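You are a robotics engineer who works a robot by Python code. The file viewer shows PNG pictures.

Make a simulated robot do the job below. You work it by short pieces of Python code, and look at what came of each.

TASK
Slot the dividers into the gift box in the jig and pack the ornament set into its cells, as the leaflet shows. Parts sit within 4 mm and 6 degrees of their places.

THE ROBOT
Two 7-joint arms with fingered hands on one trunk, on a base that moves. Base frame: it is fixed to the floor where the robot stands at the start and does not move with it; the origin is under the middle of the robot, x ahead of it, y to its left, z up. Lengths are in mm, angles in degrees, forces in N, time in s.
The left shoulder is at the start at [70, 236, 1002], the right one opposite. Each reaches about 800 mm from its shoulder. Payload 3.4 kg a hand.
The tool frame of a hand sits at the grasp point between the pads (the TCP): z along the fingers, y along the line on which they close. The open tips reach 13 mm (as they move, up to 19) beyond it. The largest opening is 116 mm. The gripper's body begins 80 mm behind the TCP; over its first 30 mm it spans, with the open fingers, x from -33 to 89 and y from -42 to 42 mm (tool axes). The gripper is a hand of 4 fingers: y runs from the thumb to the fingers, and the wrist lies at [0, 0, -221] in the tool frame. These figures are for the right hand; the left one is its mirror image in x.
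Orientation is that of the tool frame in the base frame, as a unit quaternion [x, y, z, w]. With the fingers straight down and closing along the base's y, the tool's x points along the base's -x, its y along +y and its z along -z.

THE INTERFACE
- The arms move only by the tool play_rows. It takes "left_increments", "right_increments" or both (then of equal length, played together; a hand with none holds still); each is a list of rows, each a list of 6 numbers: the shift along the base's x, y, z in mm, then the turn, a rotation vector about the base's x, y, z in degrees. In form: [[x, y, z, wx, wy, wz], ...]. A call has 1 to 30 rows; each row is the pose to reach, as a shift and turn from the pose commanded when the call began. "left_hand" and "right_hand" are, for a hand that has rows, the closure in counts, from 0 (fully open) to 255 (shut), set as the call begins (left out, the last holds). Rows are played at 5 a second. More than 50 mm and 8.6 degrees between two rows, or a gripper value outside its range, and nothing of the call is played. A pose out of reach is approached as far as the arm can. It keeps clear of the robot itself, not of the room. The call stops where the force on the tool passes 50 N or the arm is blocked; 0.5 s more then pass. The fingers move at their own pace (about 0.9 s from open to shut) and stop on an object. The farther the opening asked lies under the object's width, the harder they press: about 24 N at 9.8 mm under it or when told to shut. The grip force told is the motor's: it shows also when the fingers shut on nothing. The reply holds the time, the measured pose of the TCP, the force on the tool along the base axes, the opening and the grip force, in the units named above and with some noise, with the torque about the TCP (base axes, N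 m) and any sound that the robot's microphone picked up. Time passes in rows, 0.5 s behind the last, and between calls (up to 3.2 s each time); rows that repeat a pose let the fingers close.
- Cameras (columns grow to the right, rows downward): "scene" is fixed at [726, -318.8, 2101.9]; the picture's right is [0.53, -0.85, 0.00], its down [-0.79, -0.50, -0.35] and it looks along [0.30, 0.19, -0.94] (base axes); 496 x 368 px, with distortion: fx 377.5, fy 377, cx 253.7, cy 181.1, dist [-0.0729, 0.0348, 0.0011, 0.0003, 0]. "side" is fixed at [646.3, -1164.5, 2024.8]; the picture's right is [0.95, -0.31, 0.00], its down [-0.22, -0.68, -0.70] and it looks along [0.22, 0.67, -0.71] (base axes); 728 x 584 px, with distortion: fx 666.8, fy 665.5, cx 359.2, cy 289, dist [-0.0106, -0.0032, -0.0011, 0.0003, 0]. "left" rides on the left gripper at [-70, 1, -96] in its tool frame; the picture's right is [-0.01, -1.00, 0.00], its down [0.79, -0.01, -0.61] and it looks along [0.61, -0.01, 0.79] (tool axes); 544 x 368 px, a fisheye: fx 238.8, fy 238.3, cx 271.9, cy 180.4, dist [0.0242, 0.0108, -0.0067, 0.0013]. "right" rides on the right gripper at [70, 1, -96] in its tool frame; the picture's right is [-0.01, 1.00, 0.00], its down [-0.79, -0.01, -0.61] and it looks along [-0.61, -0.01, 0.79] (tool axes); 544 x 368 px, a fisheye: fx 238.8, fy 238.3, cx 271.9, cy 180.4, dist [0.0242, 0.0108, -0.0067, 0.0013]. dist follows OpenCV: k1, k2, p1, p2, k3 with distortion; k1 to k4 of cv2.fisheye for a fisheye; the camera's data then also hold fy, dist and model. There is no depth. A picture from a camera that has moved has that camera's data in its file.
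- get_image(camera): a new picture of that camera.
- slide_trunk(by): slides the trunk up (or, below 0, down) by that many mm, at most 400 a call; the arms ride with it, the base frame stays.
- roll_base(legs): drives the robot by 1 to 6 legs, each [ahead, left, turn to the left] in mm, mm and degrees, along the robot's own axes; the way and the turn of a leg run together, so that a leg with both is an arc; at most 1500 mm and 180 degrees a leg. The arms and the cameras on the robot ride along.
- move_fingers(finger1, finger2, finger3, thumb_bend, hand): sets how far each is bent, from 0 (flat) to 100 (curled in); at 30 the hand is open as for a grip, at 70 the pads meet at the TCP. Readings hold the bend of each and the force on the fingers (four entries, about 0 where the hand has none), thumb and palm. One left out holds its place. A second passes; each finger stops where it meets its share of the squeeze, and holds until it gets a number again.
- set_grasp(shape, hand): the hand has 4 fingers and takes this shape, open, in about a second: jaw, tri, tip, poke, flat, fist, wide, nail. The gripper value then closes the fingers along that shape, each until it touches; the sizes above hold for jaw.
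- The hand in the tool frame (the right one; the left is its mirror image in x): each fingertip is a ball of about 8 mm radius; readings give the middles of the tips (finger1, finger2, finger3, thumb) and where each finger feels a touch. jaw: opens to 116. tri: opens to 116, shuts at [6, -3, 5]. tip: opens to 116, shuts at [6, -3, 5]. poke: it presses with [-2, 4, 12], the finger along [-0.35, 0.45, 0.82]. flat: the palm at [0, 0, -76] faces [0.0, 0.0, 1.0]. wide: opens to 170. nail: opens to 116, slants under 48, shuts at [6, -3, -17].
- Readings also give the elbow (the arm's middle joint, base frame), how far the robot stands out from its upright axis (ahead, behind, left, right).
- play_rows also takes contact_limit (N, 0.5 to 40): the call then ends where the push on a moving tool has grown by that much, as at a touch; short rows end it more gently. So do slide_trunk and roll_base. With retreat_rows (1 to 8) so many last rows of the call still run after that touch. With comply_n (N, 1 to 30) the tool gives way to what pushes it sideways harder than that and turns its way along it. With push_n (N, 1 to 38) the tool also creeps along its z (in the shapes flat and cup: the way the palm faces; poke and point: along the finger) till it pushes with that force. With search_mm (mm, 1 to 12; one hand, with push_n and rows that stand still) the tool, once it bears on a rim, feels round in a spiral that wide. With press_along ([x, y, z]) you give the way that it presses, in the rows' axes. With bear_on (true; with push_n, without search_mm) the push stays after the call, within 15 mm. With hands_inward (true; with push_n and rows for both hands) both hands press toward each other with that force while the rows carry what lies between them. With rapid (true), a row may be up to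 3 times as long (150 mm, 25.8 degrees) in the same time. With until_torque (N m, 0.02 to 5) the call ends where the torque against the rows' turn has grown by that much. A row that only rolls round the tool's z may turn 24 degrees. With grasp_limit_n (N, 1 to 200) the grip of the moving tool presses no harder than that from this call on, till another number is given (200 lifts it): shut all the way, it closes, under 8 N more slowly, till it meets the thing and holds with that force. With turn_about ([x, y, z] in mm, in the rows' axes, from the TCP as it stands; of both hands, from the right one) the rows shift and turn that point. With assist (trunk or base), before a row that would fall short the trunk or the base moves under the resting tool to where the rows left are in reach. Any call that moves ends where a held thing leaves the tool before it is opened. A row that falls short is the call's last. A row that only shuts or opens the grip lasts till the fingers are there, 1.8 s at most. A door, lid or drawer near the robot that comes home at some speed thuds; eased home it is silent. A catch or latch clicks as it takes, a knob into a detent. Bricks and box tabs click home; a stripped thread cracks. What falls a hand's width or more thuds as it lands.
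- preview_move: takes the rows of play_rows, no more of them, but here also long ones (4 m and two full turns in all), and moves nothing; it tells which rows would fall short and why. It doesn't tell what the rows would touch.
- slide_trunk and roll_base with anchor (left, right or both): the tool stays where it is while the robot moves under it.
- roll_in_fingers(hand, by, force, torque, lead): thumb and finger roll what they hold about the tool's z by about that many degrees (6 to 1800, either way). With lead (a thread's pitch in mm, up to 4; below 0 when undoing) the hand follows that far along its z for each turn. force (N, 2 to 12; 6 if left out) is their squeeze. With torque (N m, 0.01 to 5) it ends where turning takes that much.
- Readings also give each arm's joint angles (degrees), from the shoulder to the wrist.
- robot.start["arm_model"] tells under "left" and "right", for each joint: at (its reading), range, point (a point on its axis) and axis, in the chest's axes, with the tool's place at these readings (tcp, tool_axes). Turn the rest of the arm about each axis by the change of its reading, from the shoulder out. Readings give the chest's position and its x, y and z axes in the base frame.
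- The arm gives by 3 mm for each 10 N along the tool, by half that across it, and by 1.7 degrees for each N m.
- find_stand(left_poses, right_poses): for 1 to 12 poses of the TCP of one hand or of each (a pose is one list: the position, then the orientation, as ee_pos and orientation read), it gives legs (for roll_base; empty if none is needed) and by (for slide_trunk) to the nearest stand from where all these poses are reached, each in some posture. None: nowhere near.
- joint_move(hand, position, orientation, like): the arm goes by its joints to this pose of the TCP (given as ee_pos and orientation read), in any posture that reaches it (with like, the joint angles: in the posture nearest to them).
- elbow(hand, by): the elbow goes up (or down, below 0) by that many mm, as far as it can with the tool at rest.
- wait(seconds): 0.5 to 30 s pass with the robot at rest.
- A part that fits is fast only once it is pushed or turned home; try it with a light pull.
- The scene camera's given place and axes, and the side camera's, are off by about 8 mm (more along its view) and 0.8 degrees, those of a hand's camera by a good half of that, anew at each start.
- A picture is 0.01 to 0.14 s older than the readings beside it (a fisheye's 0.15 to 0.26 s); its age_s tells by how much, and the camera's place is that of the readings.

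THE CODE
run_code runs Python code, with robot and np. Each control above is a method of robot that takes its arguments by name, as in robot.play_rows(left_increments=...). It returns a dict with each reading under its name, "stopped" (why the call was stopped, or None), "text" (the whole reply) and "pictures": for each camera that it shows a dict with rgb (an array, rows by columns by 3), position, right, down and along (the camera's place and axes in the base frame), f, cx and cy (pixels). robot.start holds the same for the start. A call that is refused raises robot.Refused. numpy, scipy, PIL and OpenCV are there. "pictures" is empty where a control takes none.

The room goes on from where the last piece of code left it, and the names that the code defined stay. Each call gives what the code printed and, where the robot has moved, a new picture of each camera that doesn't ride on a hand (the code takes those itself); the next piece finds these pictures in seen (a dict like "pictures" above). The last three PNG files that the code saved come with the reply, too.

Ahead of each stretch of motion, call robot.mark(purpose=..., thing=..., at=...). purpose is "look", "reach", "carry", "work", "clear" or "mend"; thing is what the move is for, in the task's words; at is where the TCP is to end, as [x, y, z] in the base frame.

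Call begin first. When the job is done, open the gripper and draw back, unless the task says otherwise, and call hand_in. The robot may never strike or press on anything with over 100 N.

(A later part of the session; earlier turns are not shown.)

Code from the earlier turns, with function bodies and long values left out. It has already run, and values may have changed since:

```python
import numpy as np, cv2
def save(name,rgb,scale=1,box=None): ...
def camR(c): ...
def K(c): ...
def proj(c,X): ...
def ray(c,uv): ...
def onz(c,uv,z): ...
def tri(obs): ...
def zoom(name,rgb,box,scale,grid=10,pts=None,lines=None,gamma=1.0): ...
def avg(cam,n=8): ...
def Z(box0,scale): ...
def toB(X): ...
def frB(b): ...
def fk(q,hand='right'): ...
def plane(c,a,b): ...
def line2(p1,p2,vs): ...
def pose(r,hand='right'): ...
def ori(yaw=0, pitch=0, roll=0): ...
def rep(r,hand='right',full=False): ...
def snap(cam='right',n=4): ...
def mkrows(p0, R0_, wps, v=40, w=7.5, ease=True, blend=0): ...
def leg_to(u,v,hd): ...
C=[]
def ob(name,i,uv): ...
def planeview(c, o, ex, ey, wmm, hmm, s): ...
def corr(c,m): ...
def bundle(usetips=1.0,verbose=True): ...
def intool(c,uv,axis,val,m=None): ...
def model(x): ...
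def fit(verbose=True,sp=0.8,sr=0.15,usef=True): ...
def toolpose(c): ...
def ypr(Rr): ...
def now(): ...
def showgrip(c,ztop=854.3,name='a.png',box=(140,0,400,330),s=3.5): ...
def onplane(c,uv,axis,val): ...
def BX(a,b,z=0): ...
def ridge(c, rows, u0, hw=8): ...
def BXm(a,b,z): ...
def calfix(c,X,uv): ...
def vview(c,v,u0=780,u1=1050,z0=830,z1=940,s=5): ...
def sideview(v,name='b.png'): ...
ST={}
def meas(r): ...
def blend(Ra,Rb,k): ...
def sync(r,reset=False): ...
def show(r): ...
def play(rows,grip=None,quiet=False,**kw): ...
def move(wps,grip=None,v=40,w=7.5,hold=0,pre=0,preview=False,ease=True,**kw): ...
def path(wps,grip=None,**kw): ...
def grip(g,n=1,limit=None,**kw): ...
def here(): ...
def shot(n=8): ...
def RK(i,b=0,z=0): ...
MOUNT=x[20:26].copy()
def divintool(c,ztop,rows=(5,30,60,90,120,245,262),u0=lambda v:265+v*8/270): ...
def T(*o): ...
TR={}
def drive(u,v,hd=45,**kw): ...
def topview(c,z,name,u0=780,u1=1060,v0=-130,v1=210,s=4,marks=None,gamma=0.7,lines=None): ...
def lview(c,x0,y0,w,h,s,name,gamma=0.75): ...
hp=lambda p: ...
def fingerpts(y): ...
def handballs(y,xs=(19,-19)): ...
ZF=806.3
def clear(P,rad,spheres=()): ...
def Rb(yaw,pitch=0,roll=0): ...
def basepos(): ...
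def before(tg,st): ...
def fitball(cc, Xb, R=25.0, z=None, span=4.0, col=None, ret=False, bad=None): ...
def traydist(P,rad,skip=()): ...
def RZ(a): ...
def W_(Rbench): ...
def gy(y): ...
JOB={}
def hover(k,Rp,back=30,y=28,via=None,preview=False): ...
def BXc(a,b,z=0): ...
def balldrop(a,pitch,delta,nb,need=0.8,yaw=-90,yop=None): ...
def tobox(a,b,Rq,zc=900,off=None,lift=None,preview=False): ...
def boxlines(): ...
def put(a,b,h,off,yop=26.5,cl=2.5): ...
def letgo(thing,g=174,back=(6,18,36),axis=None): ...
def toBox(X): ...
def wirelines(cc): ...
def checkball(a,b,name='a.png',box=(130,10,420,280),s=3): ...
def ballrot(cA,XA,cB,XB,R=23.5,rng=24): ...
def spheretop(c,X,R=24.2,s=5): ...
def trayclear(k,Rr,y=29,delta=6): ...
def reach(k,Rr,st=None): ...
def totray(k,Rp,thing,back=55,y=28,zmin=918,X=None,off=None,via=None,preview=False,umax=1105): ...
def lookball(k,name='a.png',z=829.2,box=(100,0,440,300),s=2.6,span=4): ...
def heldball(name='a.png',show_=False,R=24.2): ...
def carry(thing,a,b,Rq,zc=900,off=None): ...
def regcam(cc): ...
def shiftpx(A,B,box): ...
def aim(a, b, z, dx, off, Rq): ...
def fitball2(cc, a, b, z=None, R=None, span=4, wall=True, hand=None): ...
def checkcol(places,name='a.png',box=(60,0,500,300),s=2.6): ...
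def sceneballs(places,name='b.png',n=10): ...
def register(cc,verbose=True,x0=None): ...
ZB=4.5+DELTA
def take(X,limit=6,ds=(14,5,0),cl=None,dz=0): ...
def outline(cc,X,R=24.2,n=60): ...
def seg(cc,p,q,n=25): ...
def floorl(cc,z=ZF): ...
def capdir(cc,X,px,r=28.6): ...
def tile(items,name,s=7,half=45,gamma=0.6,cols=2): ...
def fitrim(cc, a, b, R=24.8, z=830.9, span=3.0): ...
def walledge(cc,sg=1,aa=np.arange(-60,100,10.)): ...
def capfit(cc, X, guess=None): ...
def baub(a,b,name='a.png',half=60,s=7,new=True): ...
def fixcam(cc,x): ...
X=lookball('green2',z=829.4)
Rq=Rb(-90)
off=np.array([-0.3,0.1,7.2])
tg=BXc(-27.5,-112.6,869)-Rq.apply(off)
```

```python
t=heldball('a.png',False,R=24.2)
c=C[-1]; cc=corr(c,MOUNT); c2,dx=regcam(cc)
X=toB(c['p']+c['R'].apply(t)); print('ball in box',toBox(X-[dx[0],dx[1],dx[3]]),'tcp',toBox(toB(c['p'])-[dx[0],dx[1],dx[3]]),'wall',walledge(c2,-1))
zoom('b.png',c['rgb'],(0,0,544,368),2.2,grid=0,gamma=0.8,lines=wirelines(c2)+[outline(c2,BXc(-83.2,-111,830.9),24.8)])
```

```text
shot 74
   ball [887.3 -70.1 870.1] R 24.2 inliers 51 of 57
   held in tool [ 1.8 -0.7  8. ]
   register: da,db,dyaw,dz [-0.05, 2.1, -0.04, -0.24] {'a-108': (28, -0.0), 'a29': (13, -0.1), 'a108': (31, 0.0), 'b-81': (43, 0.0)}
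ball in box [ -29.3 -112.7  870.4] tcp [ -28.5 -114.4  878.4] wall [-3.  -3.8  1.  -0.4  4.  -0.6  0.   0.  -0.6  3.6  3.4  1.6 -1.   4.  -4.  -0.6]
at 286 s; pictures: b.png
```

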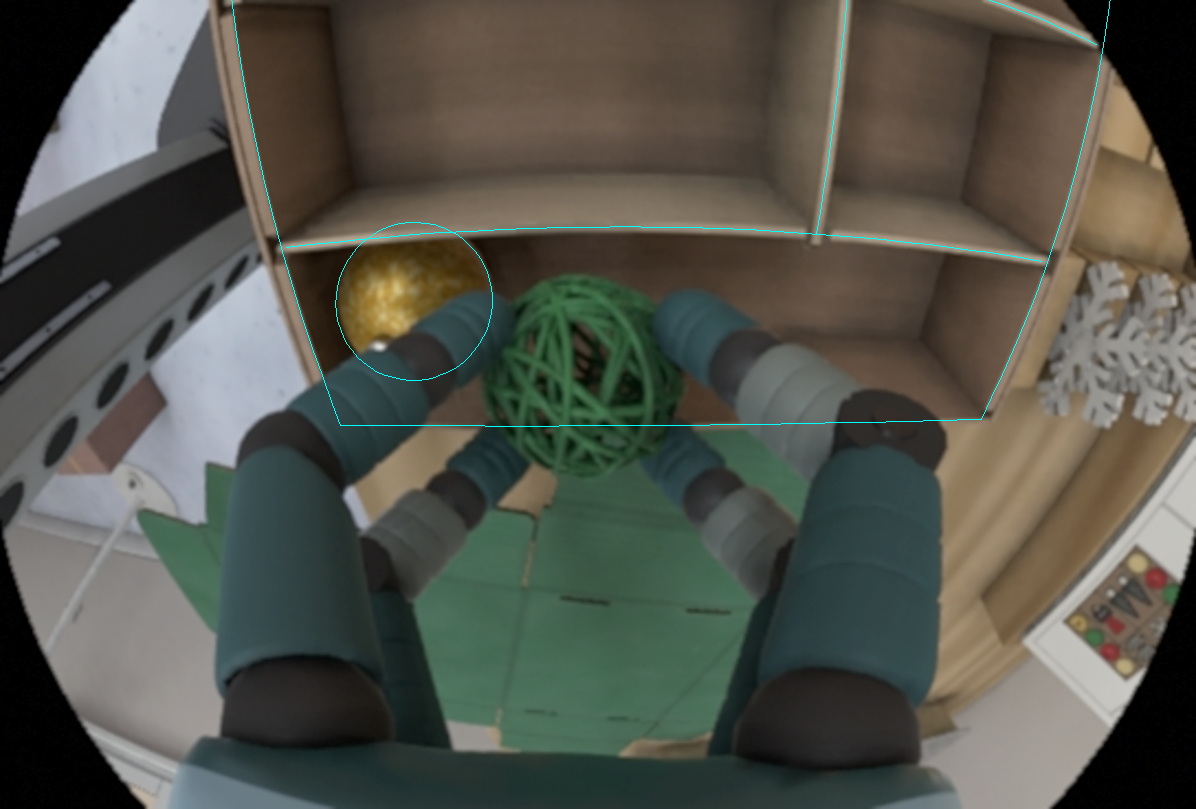

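```python
off=np.array([0.9,-0.4,7.8])
tg=aim(-27.2,-111.6,ZF+23.8,dx,off,Rq); print(tg,here())
r=path([(tg+[0,0,z],W_(Rq)) for z in (34,27,19,11,5,2,0)],contact_limit=3)
```

```text
[890.  -69.9 837.1] [888.4 -71.8 877.5]
t 288.3 stop stopped in row 7 (right hand): the force on the tool changed by as much as was asked; the commanded pose now lies on the row's line, as far along as the tool got | est [889.2 -71.  836.2] [-90.26, -0.09, -0.05] meas [889.2 -71.  836.2] F [0.3 0.2 1.8] M [-0.02, -0.01, 0.0] gap 29.1 grip 6.2 ff [7.1, 5.2, 7.0, 0.1, 5.5, 0.0]
   tips [[18.9, 22.8, 4.8], [-18.1, 20.9, 3.7], [-18.9, -20.6, 3.4], [19.6, -21.4, 4.7]] q [57.2, 93.2, -76.6, 131.0, 78.3, -74.4, 84.6] chest 1147.0 base [411.  -55.2] 44.7
   >> stopped in row 7 (right hand): the force on the tool changed by as much as was asked; the commanded pose now lies on the row's line, as far along as the tool got
at 289 s; pictures: scene, side
```

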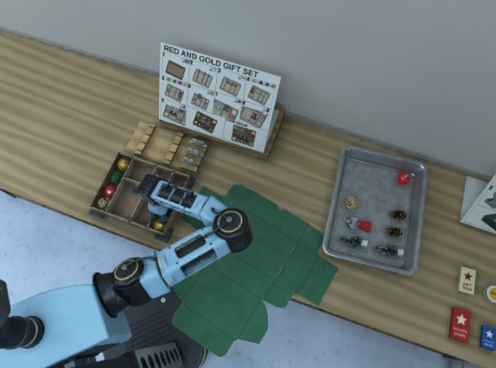

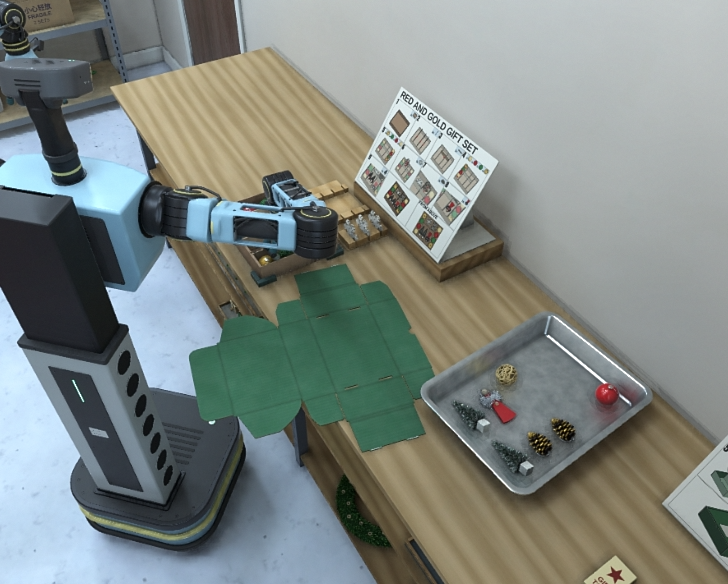

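```python
c=shot(6); cc=corr(c,MOUNT); c2,dx=regcam(cc)
X=toB(c['p']+c['R'].apply(off)); print('ball in box',toBox(X-[dx[0],dx[1],dx[3]]),'tcp',toBox(toB(c['p'])-[dx[0],dx[1],dx[3]]))
zoom('b.png',c['rgb'],(60,60,480,300),3,grid=0,gamma=0.8,lines=wirelines(c2)+[outline(c2,BXc(-83.2,-111,830.9),24.8)])
```

```text
shot 75
   register: da,db,dyaw,dz [-0.36, 1.34, -0.23, 1.57] {'a-108': (21, 0.0), 'a29': (13, -0.2), 'a108': (18, 0.3), 'b-81': (30, 0.0)}
ball in box [ -27.5 -112.   826.8] tcp [ -27.1 -112.9  834.6]
at 289 s; pictures: b.png
```

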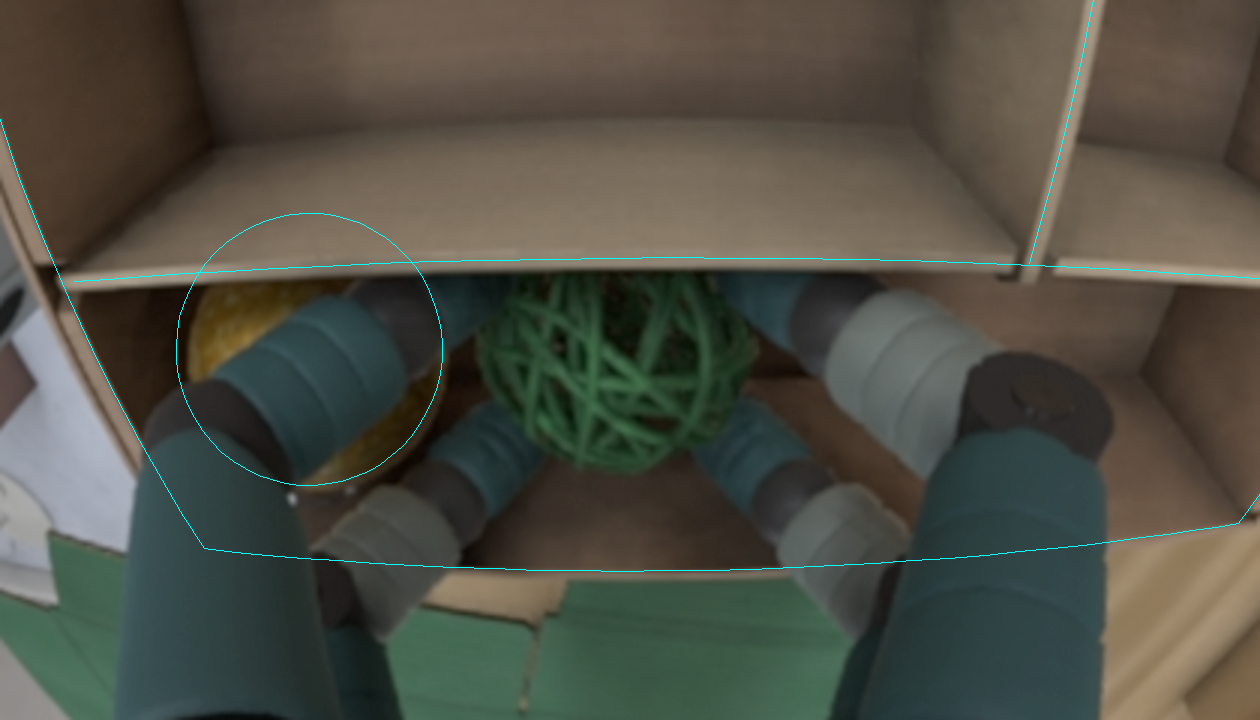

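```python
h=here()+[0,0.2,0.3]
robot.mark(purpose='clear',thing='green ball, right column',at=frB(h+[0,0,60]).tolist())
r=path([(h,ST['cR'])]*3+[(h+[0,0,d],ST['cR']) for d in (5,15,33,52,62)],grip=175)
```

```text
t 291.8 stop None | est [889.4 -70.5 899.9] [-90.12, -0.11, 0.04] meas [889.5 -70.4 900.3] F [-0.2  0.3 -0.1] M [-0.03, 0.02, 0.0] gap 37.3 grip 0.1 ff [0.0, 0.0, 0.1, 0.0, 0.0, 0.0]
   tips [[18.4, 25.4, 4.1], [-19.2, 25.7, 3.9], [-18.9, -25.5, 4.6], [18.8, -25.9, 4.3]] q [62.6, 96.1, -69.0, 133.7, 87.6, -83.5, 83.2] chest 1147.0 base [411.  -55.2] 44.7
at 292 s; pictures: scene, side
```

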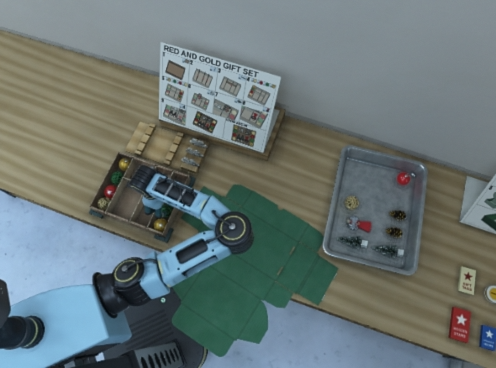

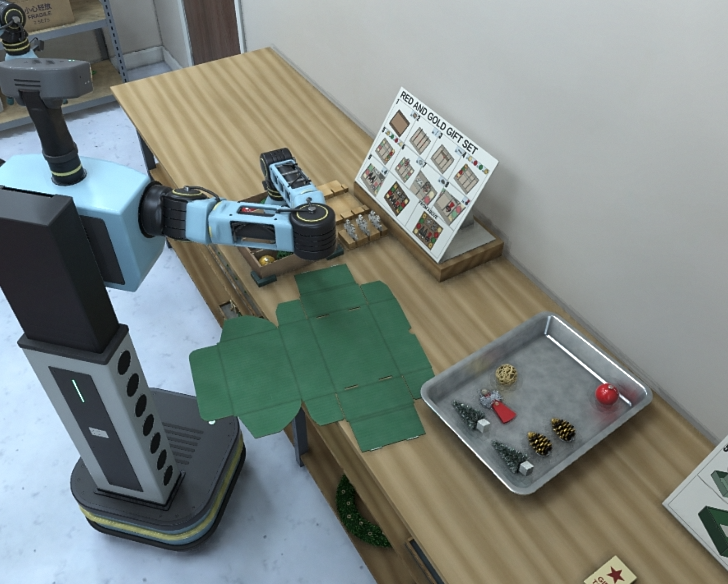

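```python
c2,dx=baub(-82,-111,half=45)
x,e=fitball2(c2,-27.5,-112,z=829,R=23.8)
zoom('b.png',C[-1]['rgb'],(130,60,430,200),4,grid=0,gamma=0.7,pts=e,lines=wirelines(c2)+[outline(c2,BXc(a,-112.5,829.5),24.4) for a in (-81,-27)])
```

```text
shot 76
   register: da,db,dyaw,dz [-0.77, 1.06, 0.02, 2.02] {'a-108': (30, 0.0), 'a29': (14, -0.2), 'a108': (34, 0.0), 'b-81': (39, -0.0), 'b-14': (6, -0.1)}
tcp in box [ -26.4 -112.1  897.9] wall 0.0
   rim: in box [ -82.5 -113.9] R 24.6 inliers 54 of 55
   cap tilt toward u 23.6, toward v 15.3
   ball [890.1 -67.7 829. ] R 24.0 inliers 55 of 66
   in box [ -26.5 -108.2] inliers 50 of 65 wanted -27.5 -112
at 292 s; pictures: a.png, b.png
```

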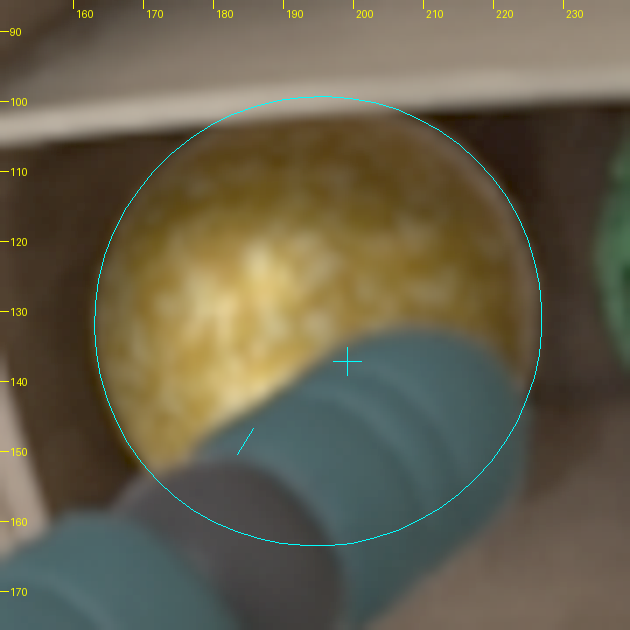

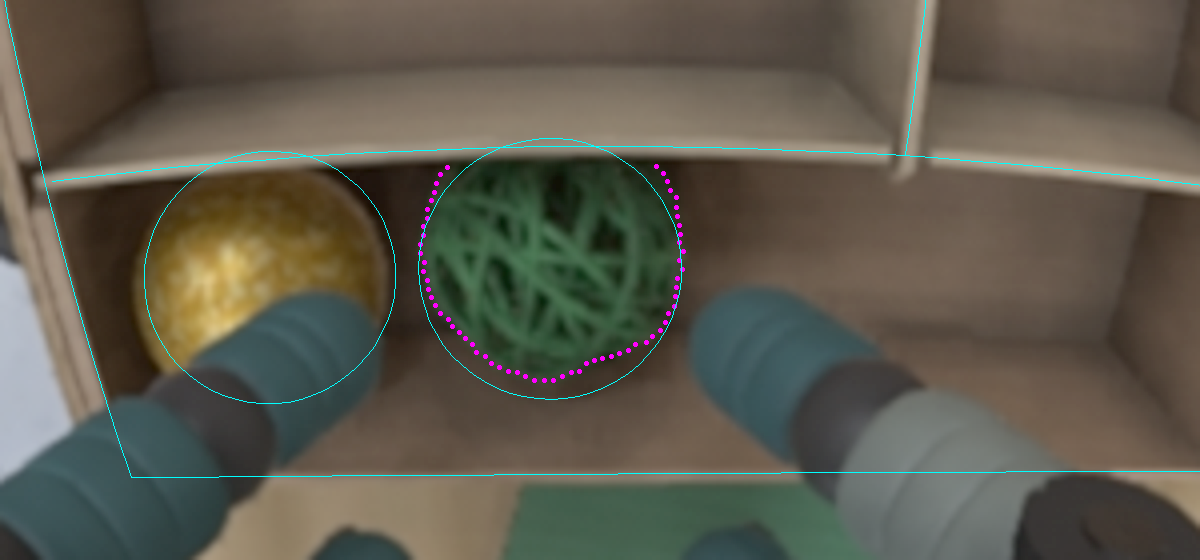

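```python
Xr=np.array([1286.6,-838.4,829.6]); IT=[]
for i in (35,36,69,73):
    cc=corr(C[i],MOUNT)
    try: X=fitball(cc,Xr,z=829.6)
    except Exception as e: X=Xr
    L=[proj(cc,frB([X+[rr*np.cos(np.radians(p)),rr*np.sin(np.radians(p)),np.sqrt(26.5**2-rr**2)+1] for rr in np.linspace(8,22,8)])) for p in (-45,0)]
    IT.append((cc,X+[0,0,12],L))
tile(IT,'a.png',s=8,half=38,gamma=0.7)
for p in (-10,-25,-40): print(p,trayclear('red1',Rb(p),28,3),reach('red1',Rb(p),(506,-680)))
```

```text
ball [1285.4 -836.9  829.6] R 23.9 inliers 72 of 86
   ball [1287.4 -837.   829.6] R 24.7 inliers 62 of 83
   ball [1286.7 -838.5  829.6] R 24.1 inliers 81 of 88
   ball [1280.7 -840.6  829.6] R 24.9 inliers 6 of 13
-10 ('wall1', -0.7) 573
-25 ('wall1', -0.4) 573
-40 ('wall1', 2.5) 573
at 292 s; pictures: a.png
```

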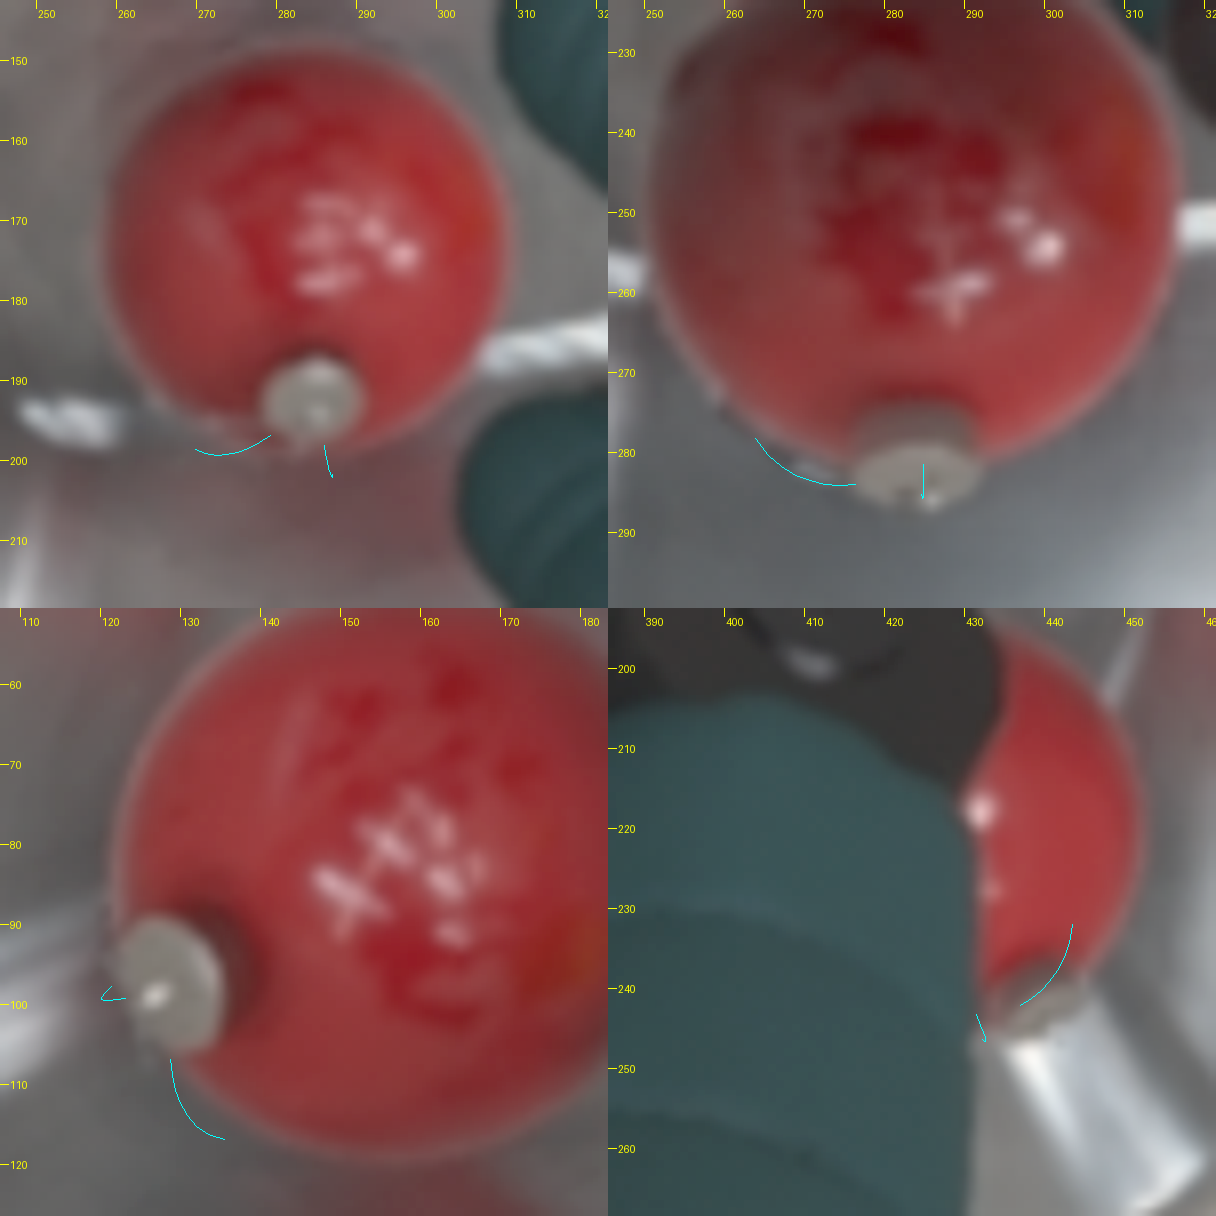

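```python
TR['red1']=np.array([1286.6,-838.2,829.6]); Rp=Rb(-38); TRAYST=(512,-700)
r=totray('red1',Rp,'red bauble, right column')
tg=TR['red1']-Rp.apply([0,0,ZB+30]); via=[(tg+[-14,0,28],None)]
hover('red1',Rp,via=via,preview=True)
```

```text
t 298.2 stop None | est [1217.2 -849.6  916.2] [-37.43, 0.05, 0.01] meas [1217.2 -849.6  916.2] F [-0.6  0.1 -0.8] M [0.01, 0.03, 0.05] gap 41.1 grip 0.0 ff [0.0, 0.0, 0.1, 0.0, 0.1, 0.1]
   tips [[19.3, 28.3, 4.6], [-18.9, 28.2, 3.4], [-18.9, -28.4, 3.7], [19.1, -28.5, 4.4]] q [61.8, 90.1, -63.3, 80.9, 90.2, -88.3, -16.8] chest 1147.9 base [ 524.  -708.8] 45.1
3 every row is in reach
right fingertips at the last pose, as now bent (base frame): [[1439.0, -486.0, 863.0], [1473.0, -502.0, 863.0], [1450.0, -552.0, 863.0], [1415.0, -537.0, 863.0]]
at 298 s; pictures: scene, side
```

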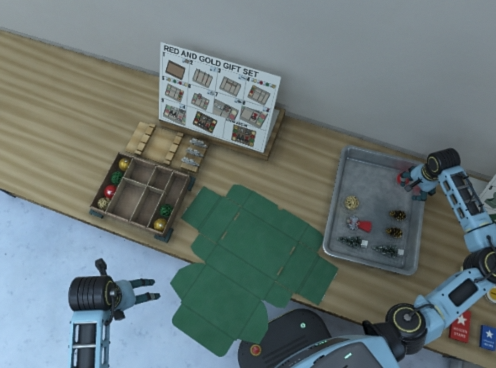

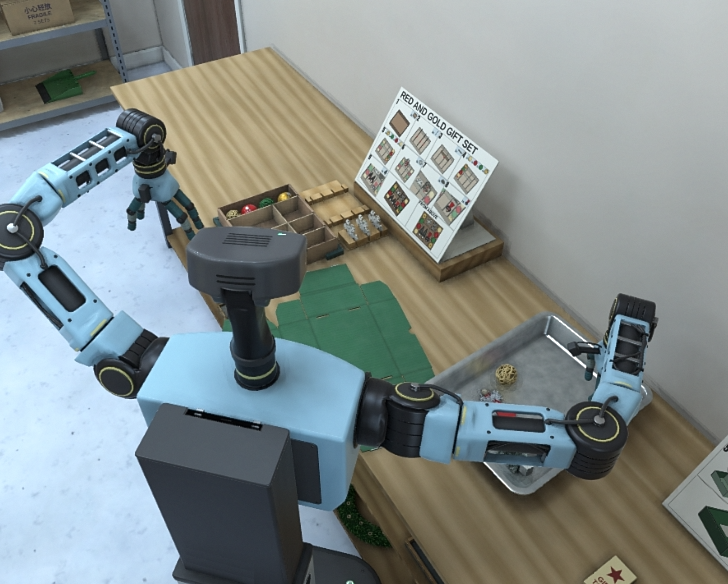

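```python
r=hover('red1',Rp,via=via)
```

```text
t 299.4 stop None | est [1287.3 -838.3  866.9] [-37.99, -0.08, 0.13] meas [1287.5 -838.4  866.8] F [-0.8 -0.3  0.6] M [0.01, -0.04, 0.0] gap 41.1 grip 0.1 ff [0.0, 0.0, 0.0, 0.0, 0.1, 0.0]
   tips [[19.3, 28.3, 4.6], [-18.9, 28.2, 3.4], [-18.9, -28.4, 3.7], [19.1, -28.5, 4.4]] q [64.4, 69.6, -61.7, 48.4, 80.9, -87.2, -30.2] chest 1146.6 base [ 524.  -708.8] 45.1
at 299 s; pictures: scene, side
```

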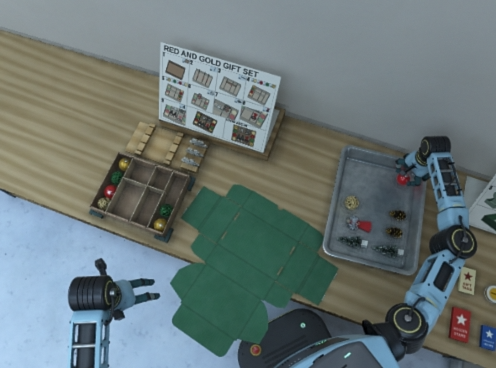

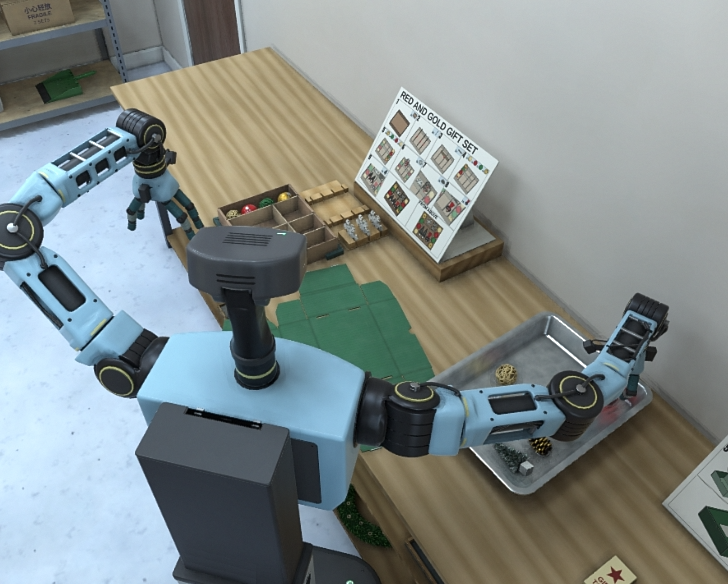

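```python
X=lookball('red1',z=829.6)
cc=corr(C[-1],MOUNT); px=capfit(cc,X); capdir(cc,X,px,28)
L=[proj(cc,frB([X+[rr*np.cos(np.radians(p)),rr*np.sin(np.radians(p)),np.sqrt(26.5**2-rr**2)+1] for rr in np.linspace(8,22,8)])) for p in (-68,-38,-8)]
tile([(cc,X+[0,0,12],L+[outline(cc,X,24.8)]),(cc,X+[0,0,12],[])],'b.png',s=7,half=45,gamma=0.7)
```

```text
shot 77
   ball [1285.  -838.4  829.6] R 24.4 inliers 81 of 84
   shift [-1.6 -0.2  0. ] in tool [ 1.6 -1.5 37.3]
   cap tilt toward u 0.3, toward v -0.7
at 299 s; pictures: a.png, b.png
```

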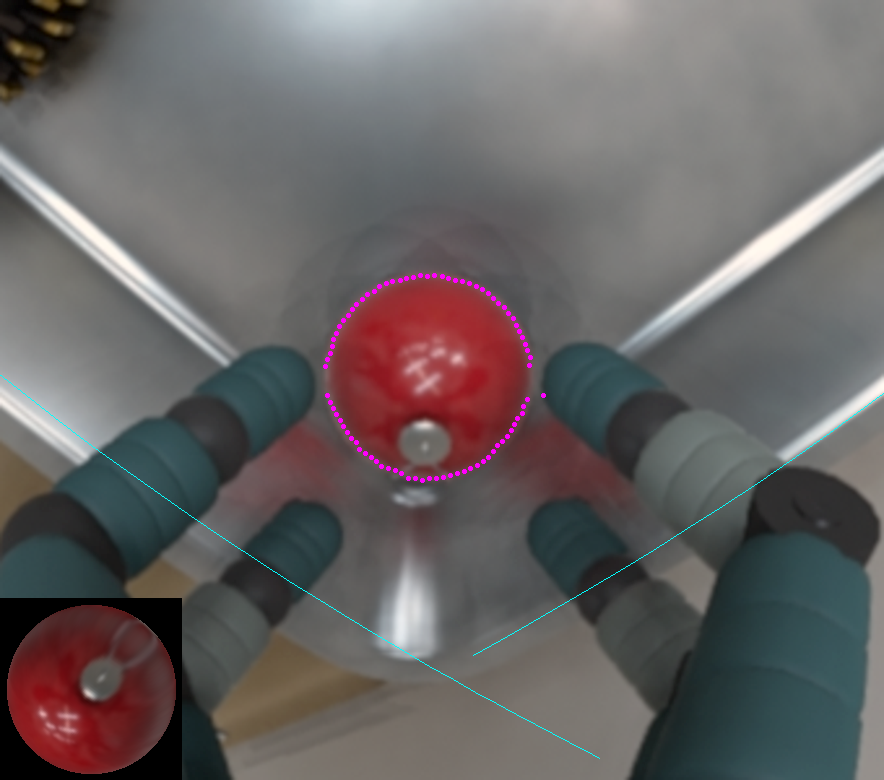

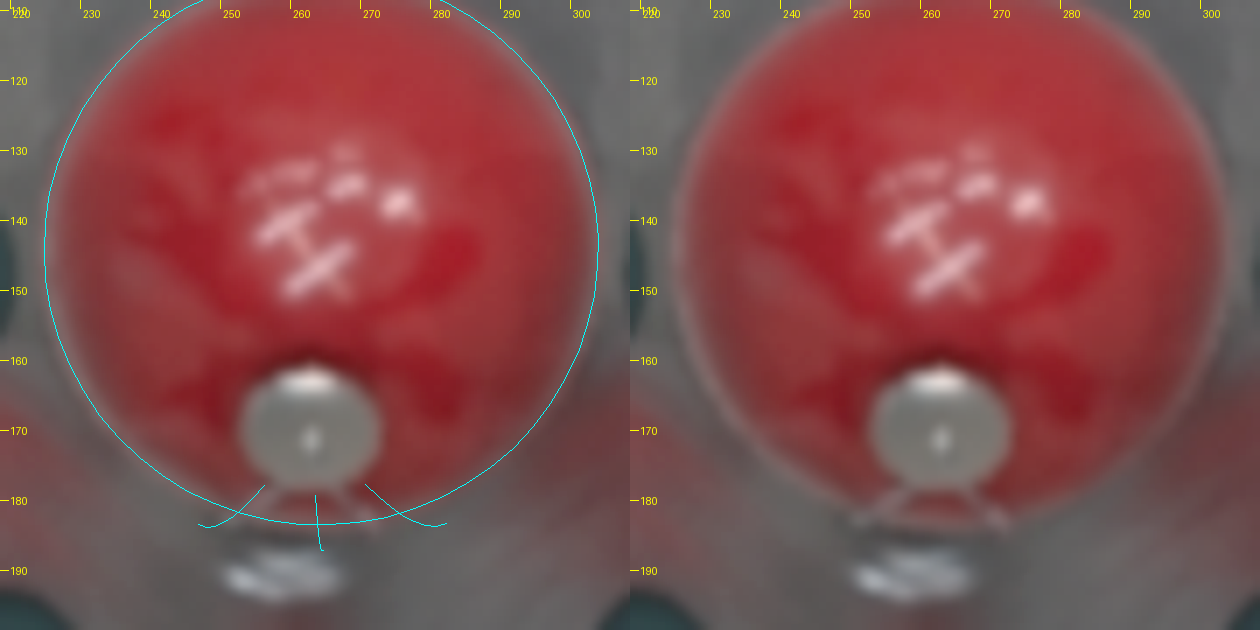

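```python
Rp=Rb(-42); JOB['Rp']=Rp
r=take(X+[-0.2,0.1,0.3],cl=4)
```

```text
t 302.1 stop None | est [1284.8 -837.9  837.5] [-42.02, -0.1, 0.01] meas [1284.9 -837.8  837.4] F [ 0.4  0.4 -0.5] M [-0.01, 0.02, 0.03] gap 34.3 grip 5.9 ff [4.1, 4.3, 4.4, 0.0, 3.8, 0.1]
   tips [[18.2, 24.3, 3.2], [-18.7, 24.3, 4.3], [-19.2, -23.4, 3.8], [19.2, -24.3, 4.3]] q [60.8, 68.6, -61.7, 47.3, 81.9, -83.6, -26.5] chest 1146.6 base [ 524.  -708.8] 45.1
   front 24.3 rear 23.9  x off 0.3  y off 0.2  touch below tips 0.8
at 302 s; pictures: scene, side
```

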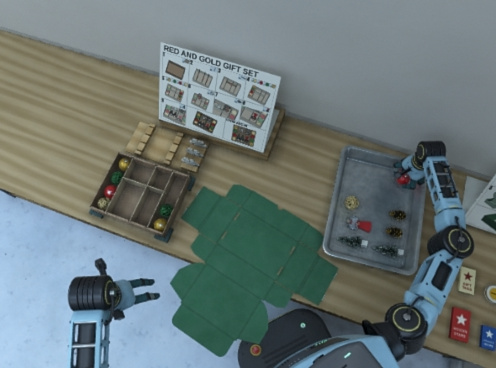

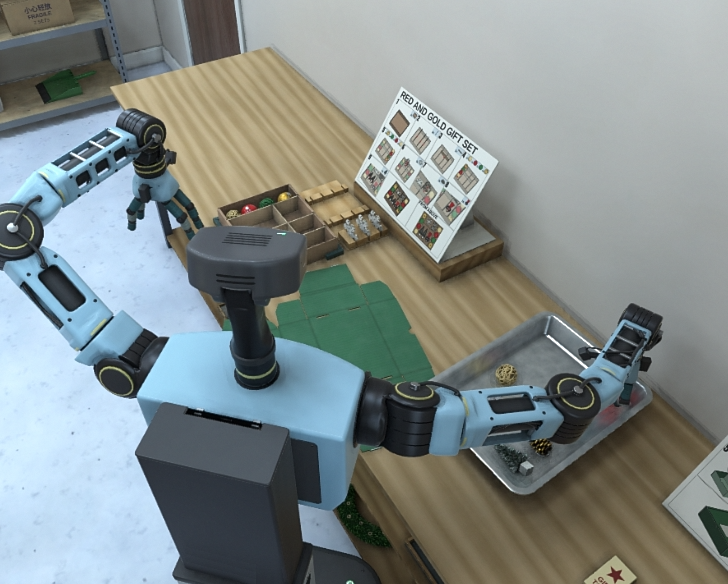

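```python
Rq=Rb(-90); off=np.array([0.2,0.1,7.5])
r=carry('red bauble, right column',27.5,-112.6,Rq,zc=905,off=off)
tg=BXc(27.5,-111.5,872)-Rq.apply(off)
r=move([(tg+[0,0,15],W_(Rq)),(tg,W_(Rq))],v=25)
```

```text
t 309.4 stop None | est [969.1 -97.1 912.6] [-91.7, 0.24, -0.22] meas [969.1 -97.1 912.6] F [ 0.5  0.5 -0.6] M [0.03, 0.0, -0.04] gap 34.1 grip 6.1 ff [5.1, 4.7, 4.7, 0.0, 4.6, 0.0]
   tips [[19.4, 23.6, 4.1], [-19.3, 22.7, 3.7], [-19.2, -23.4, 3.8], [19.2, -24.3, 4.3]] q [55.5, 90.0, -57.7, 118.5, 88.5, -88.2, 73.6] chest 1147.2 base [419.3 -72.6] 43.4
t 310.6 stop None | est [944.7 -73.3 878.5] [-90.14, -0.14, 0.1] meas [944.9 -73.9 878.2] F [ 0.1 -0.8  0.4] M [0.02, -0.0, 0.01] gap 34.1 grip 5.9 ff [5.3, 4.8, 4.7, 0.1, 4.8, 0.0]
   tips [[19.4, 23.6, 4.1], [-19.3, 22.7, 3.7], [-19.2, -23.4, 3.8], [19.2, -24.3, 4.3]] q [52.2, 85.8, -59.9, 121.2, 83.9, -84.7, 78.4] chest 1147.2 base [419.3 -72.6] 43.4
at 311 s; pictures: scene, side
```

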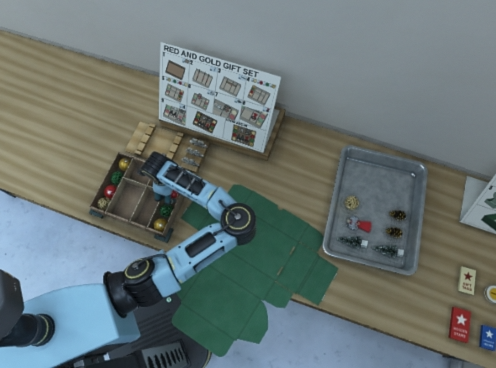

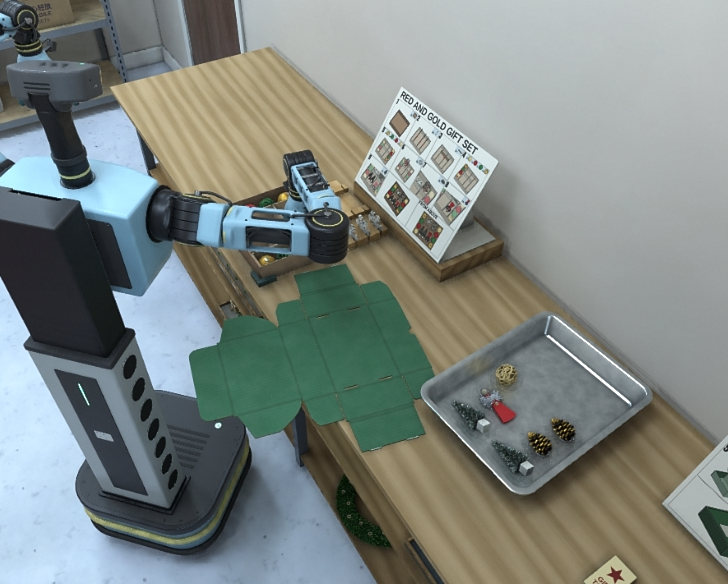

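```python
t=heldball('a.png',False,R=24.3)
c=C[-1]; cc=corr(c,MOUNT); c2,dx=regcam(cc)
X=toB(c['p']+c['R'].apply(t)); print('ball in box',toBox(X-[dx[0],dx[1],dx[3]]),'tcp',toBox(toB(c['p'])-[dx[0],dx[1],dx[3]]))
px=capfit(cc,X); n=capdir(cc,X,px,28)
zoom('a.png',c['rgb'],(205,120,325,240),7,grid=10,gamma=0.8,lines=[proj(cc,frB([X+[0,0,24],X+[0,0,28]])),outline(cc,X,24.6),px+np.array([[-2,0],[2,0]]),px+np.array([[0,-2],[0,2]])])
zoom('b.png',c['rgb'],(0,0,544,368),2.2,grid=0,gamma=0.8,lines=wirelines(c2)+[outline(c2,BXc(-83,-114,830.9),24.8),outline(c2,BXc(-26.5,-108.5,829),24)])
```

```text
shot 78
   ball [944.7 -72.  872.7] R 24.3 inliers 56 of 59
   held in tool [ 1.3 -0.   5.8]
   register: da,db,dyaw,dz [-1.05, 1.0, 0.02, -0.44] {'a-108': (30, 0.0), 'a29': (12, 0.1), 'a108': (30, 0.0), 'b-81': (38, -0.0)}
ball in box [  29.1 -113.5  873.2] tcp [  29.1 -114.8  878.9]
   cap tilt toward u -1.3, toward v -1.0
at 311 s; pictures: a.png, b.png
```

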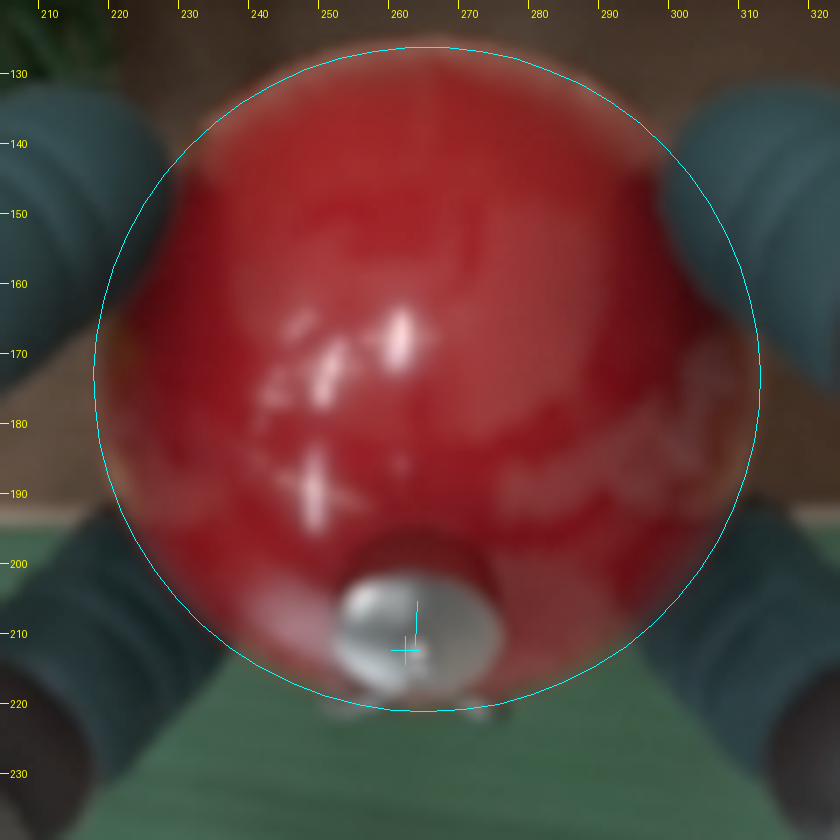

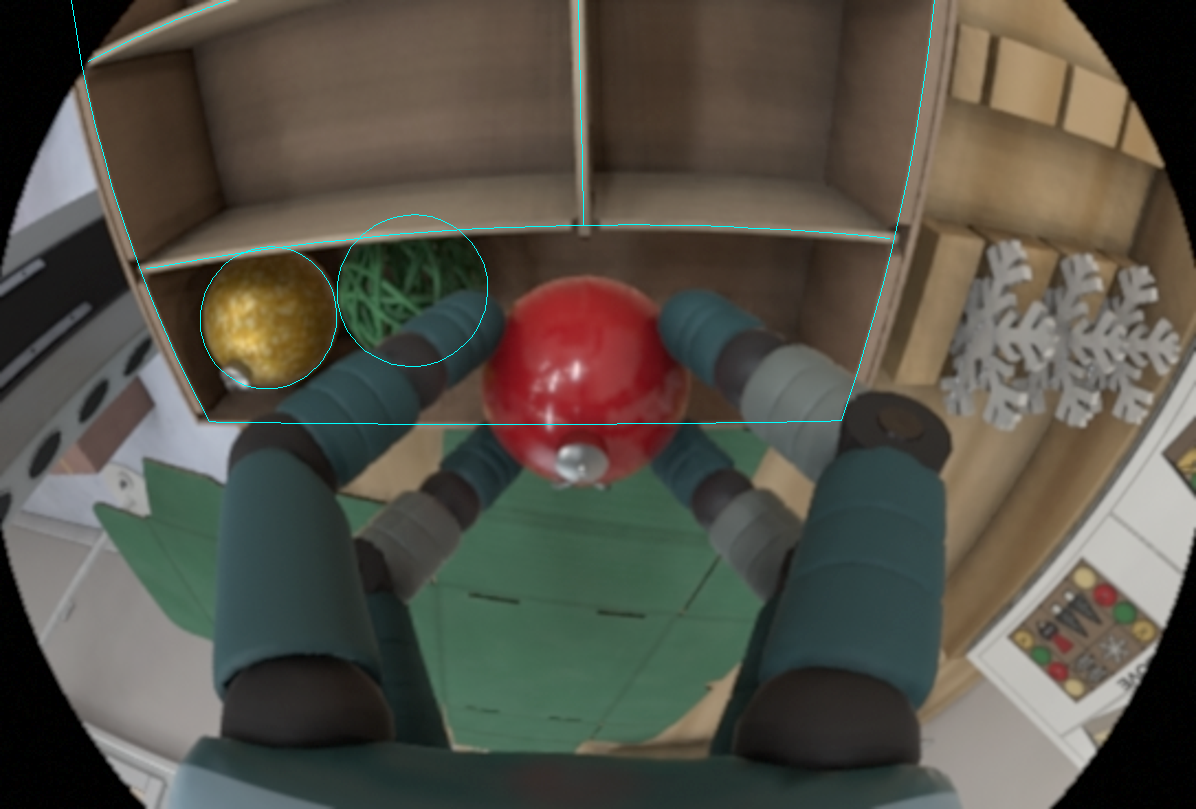

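```python
off=np.array([0.6,0,6.8])
tg=aim(27.2,-112.4,ZF+23.6,dx,off,Rq); print(tg,here())
r=path([(tg+[0,0,z],W_(Rq)) for z in (35,28,19,11,5,2,0)],contact_limit=3)
```

```text
[942.5 -70.8 836.8] [944.4 -72.5 878.9]
t 312.8 stop None | est [941.4 -70.3 837.8] [-90.17, -0.0, 0.08] meas [941.  -70.2 838.2] F [-0.   0.3  0.4] M [0.02, 0.01, -0.01] gap 34.1 grip 5.9 ff [5.3, 4.9, 5.0, 0.0, 4.8, 0.1]
   tips [[19.4, 23.6, 4.1], [-19.3, 22.7, 3.7], [-19.2, -23.4, 3.8], [19.2, -24.3, 4.3]] q [48.2, 83.6, -62.7, 119.7, 79.0, -79.6, 79.5] chest 1147.2 base [419.3 -72.6] 43.4
at 313 s; pictures: scene, side
```

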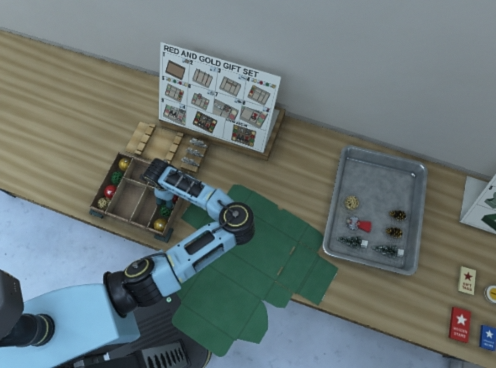

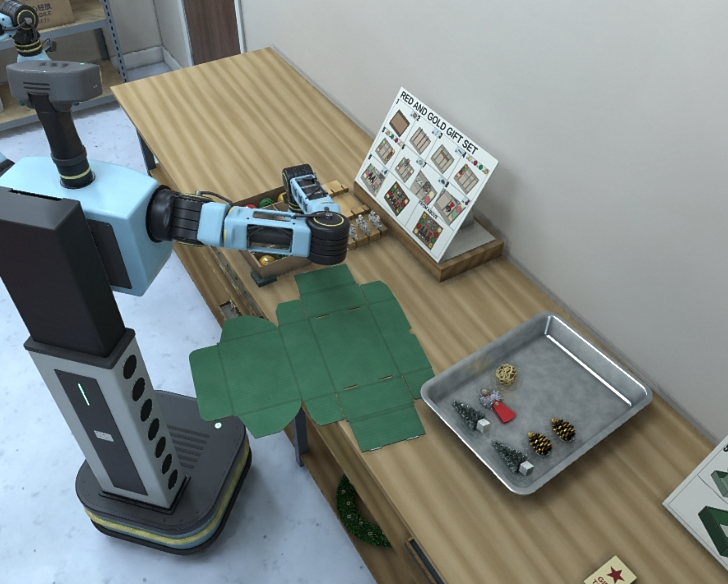

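```python
c=shot(6); cc=corr(c,MOUNT); c2,dx=regcam(cc)
X=toB(c['p']+c['R'].apply(off)); print('ball in box',toBox(X-[dx[0],dx[1],dx[3]]),'tcp',toBox(toB(c['p'])-[dx[0],dx[1],dx[3]]))
px=capfit(cc,X); n=capdir(cc,X,px,28)
zoom('b.png',c['rgb'],(60,60,480,300),3,grid=0,gamma=0.8,lines=wirelines(c2)+[outline(c2,BXc(-83,-114,830.9),24.8),outline(c2,BXc(-26.5,-108.5,829),24)])
```

```text
shot 79
   register: da,db,dyaw,dz [-0.38, 0.86, -0.02, -0.22] {'a-108': (20, -0.0), 'a29': (11, 0.1), 'a108': (24, 0.0), 'b-81': (30, 0.0)}
ball in box [  25.2 -111.1  831.2] tcp [  25.2 -111.7  838. ]
   cap tilt toward u -1.4, toward v -0.5
at 313 s; pictures: b.png
```

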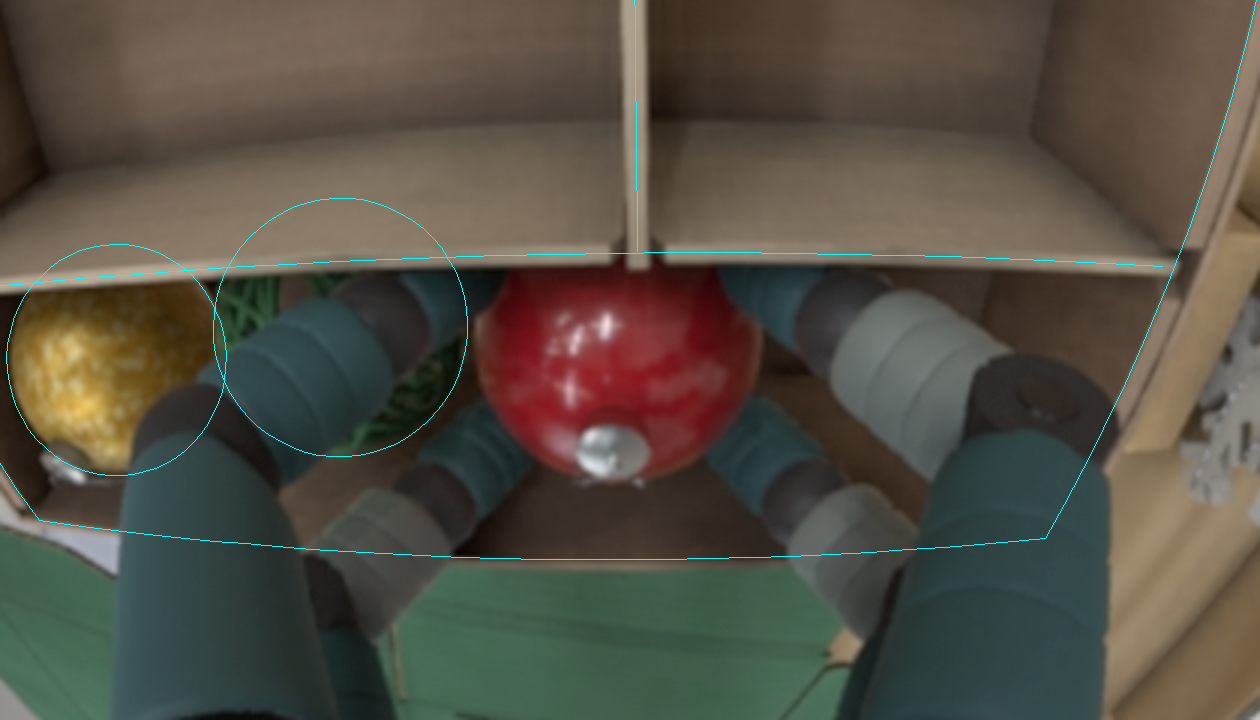

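```python
h=here(); p0=toB(ST['p']); print(h,p0)
t1=p0+(h-p0)*0.5+[1.9,-1.3,-1.7]
r=path([(t1+[0,0,1.2],W_(Rq)),(t1,W_(Rq))],contact_limit=3)
h=here()
robot.mark(purpose='clear',thing='red bauble, right column',at=frB(h+[0,0,62]).tolist())
r=path([(h,ST['cR'])]*3+[(h+[0,0,d],ST['cR']) for d in (5,15,33,52,64)],grip=164)
```

```text
[942.  -70.6 837.3] [941.4 -70.3 837.8]
t 313.9 stop None | est [942.2 -71.1 837. ] [-89.81, 0.07, -0.25] meas [941.5 -70.8 837.5] F [ 0.2 -0.1  1.4] M [-0.01, -0.01, 0.04] gap 33.7 grip 4.7 ff [3.6, 3.7, 4.0, 0.0, 3.6, 0.0]
   tips [[19.4, 23.6, 4.1], [-19.3, 22.7, 3.7], [-18.9, -24.4, 4.7], [18.9, -25.1, 3.8]] q [48.2, 83.2, -62.8, 119.4, 78.6, -80.1, 79.2] chest 1147.2 base [419.3 -72.6] 43.4
t 316.5 stop None | est [942.5 -71.3 900.5] [-89.64, 0.02, -0.33] meas [942.3 -71.3 900.6] F [ 0.6 -0.  -0.2] M [-0.0, -0.01, 0.02] gap 41.5 grip 0.0 ff [0.0, 0.0, 0.0, 0.0, 0.0, 0.0]
   tips [[18.6, 27.4, 4.8], [-18.2, 28.0, 4.3], [-19.1, -28.6, 4.9], [18.9, -29.9, 4.9]] q [53.3, 85.5, -56.9, 122.0, 85.7, -88.8, 78.7] chest 1147.2 base [419.3 -72.6] 43.4
at 316 s; pictures: scene, side
```

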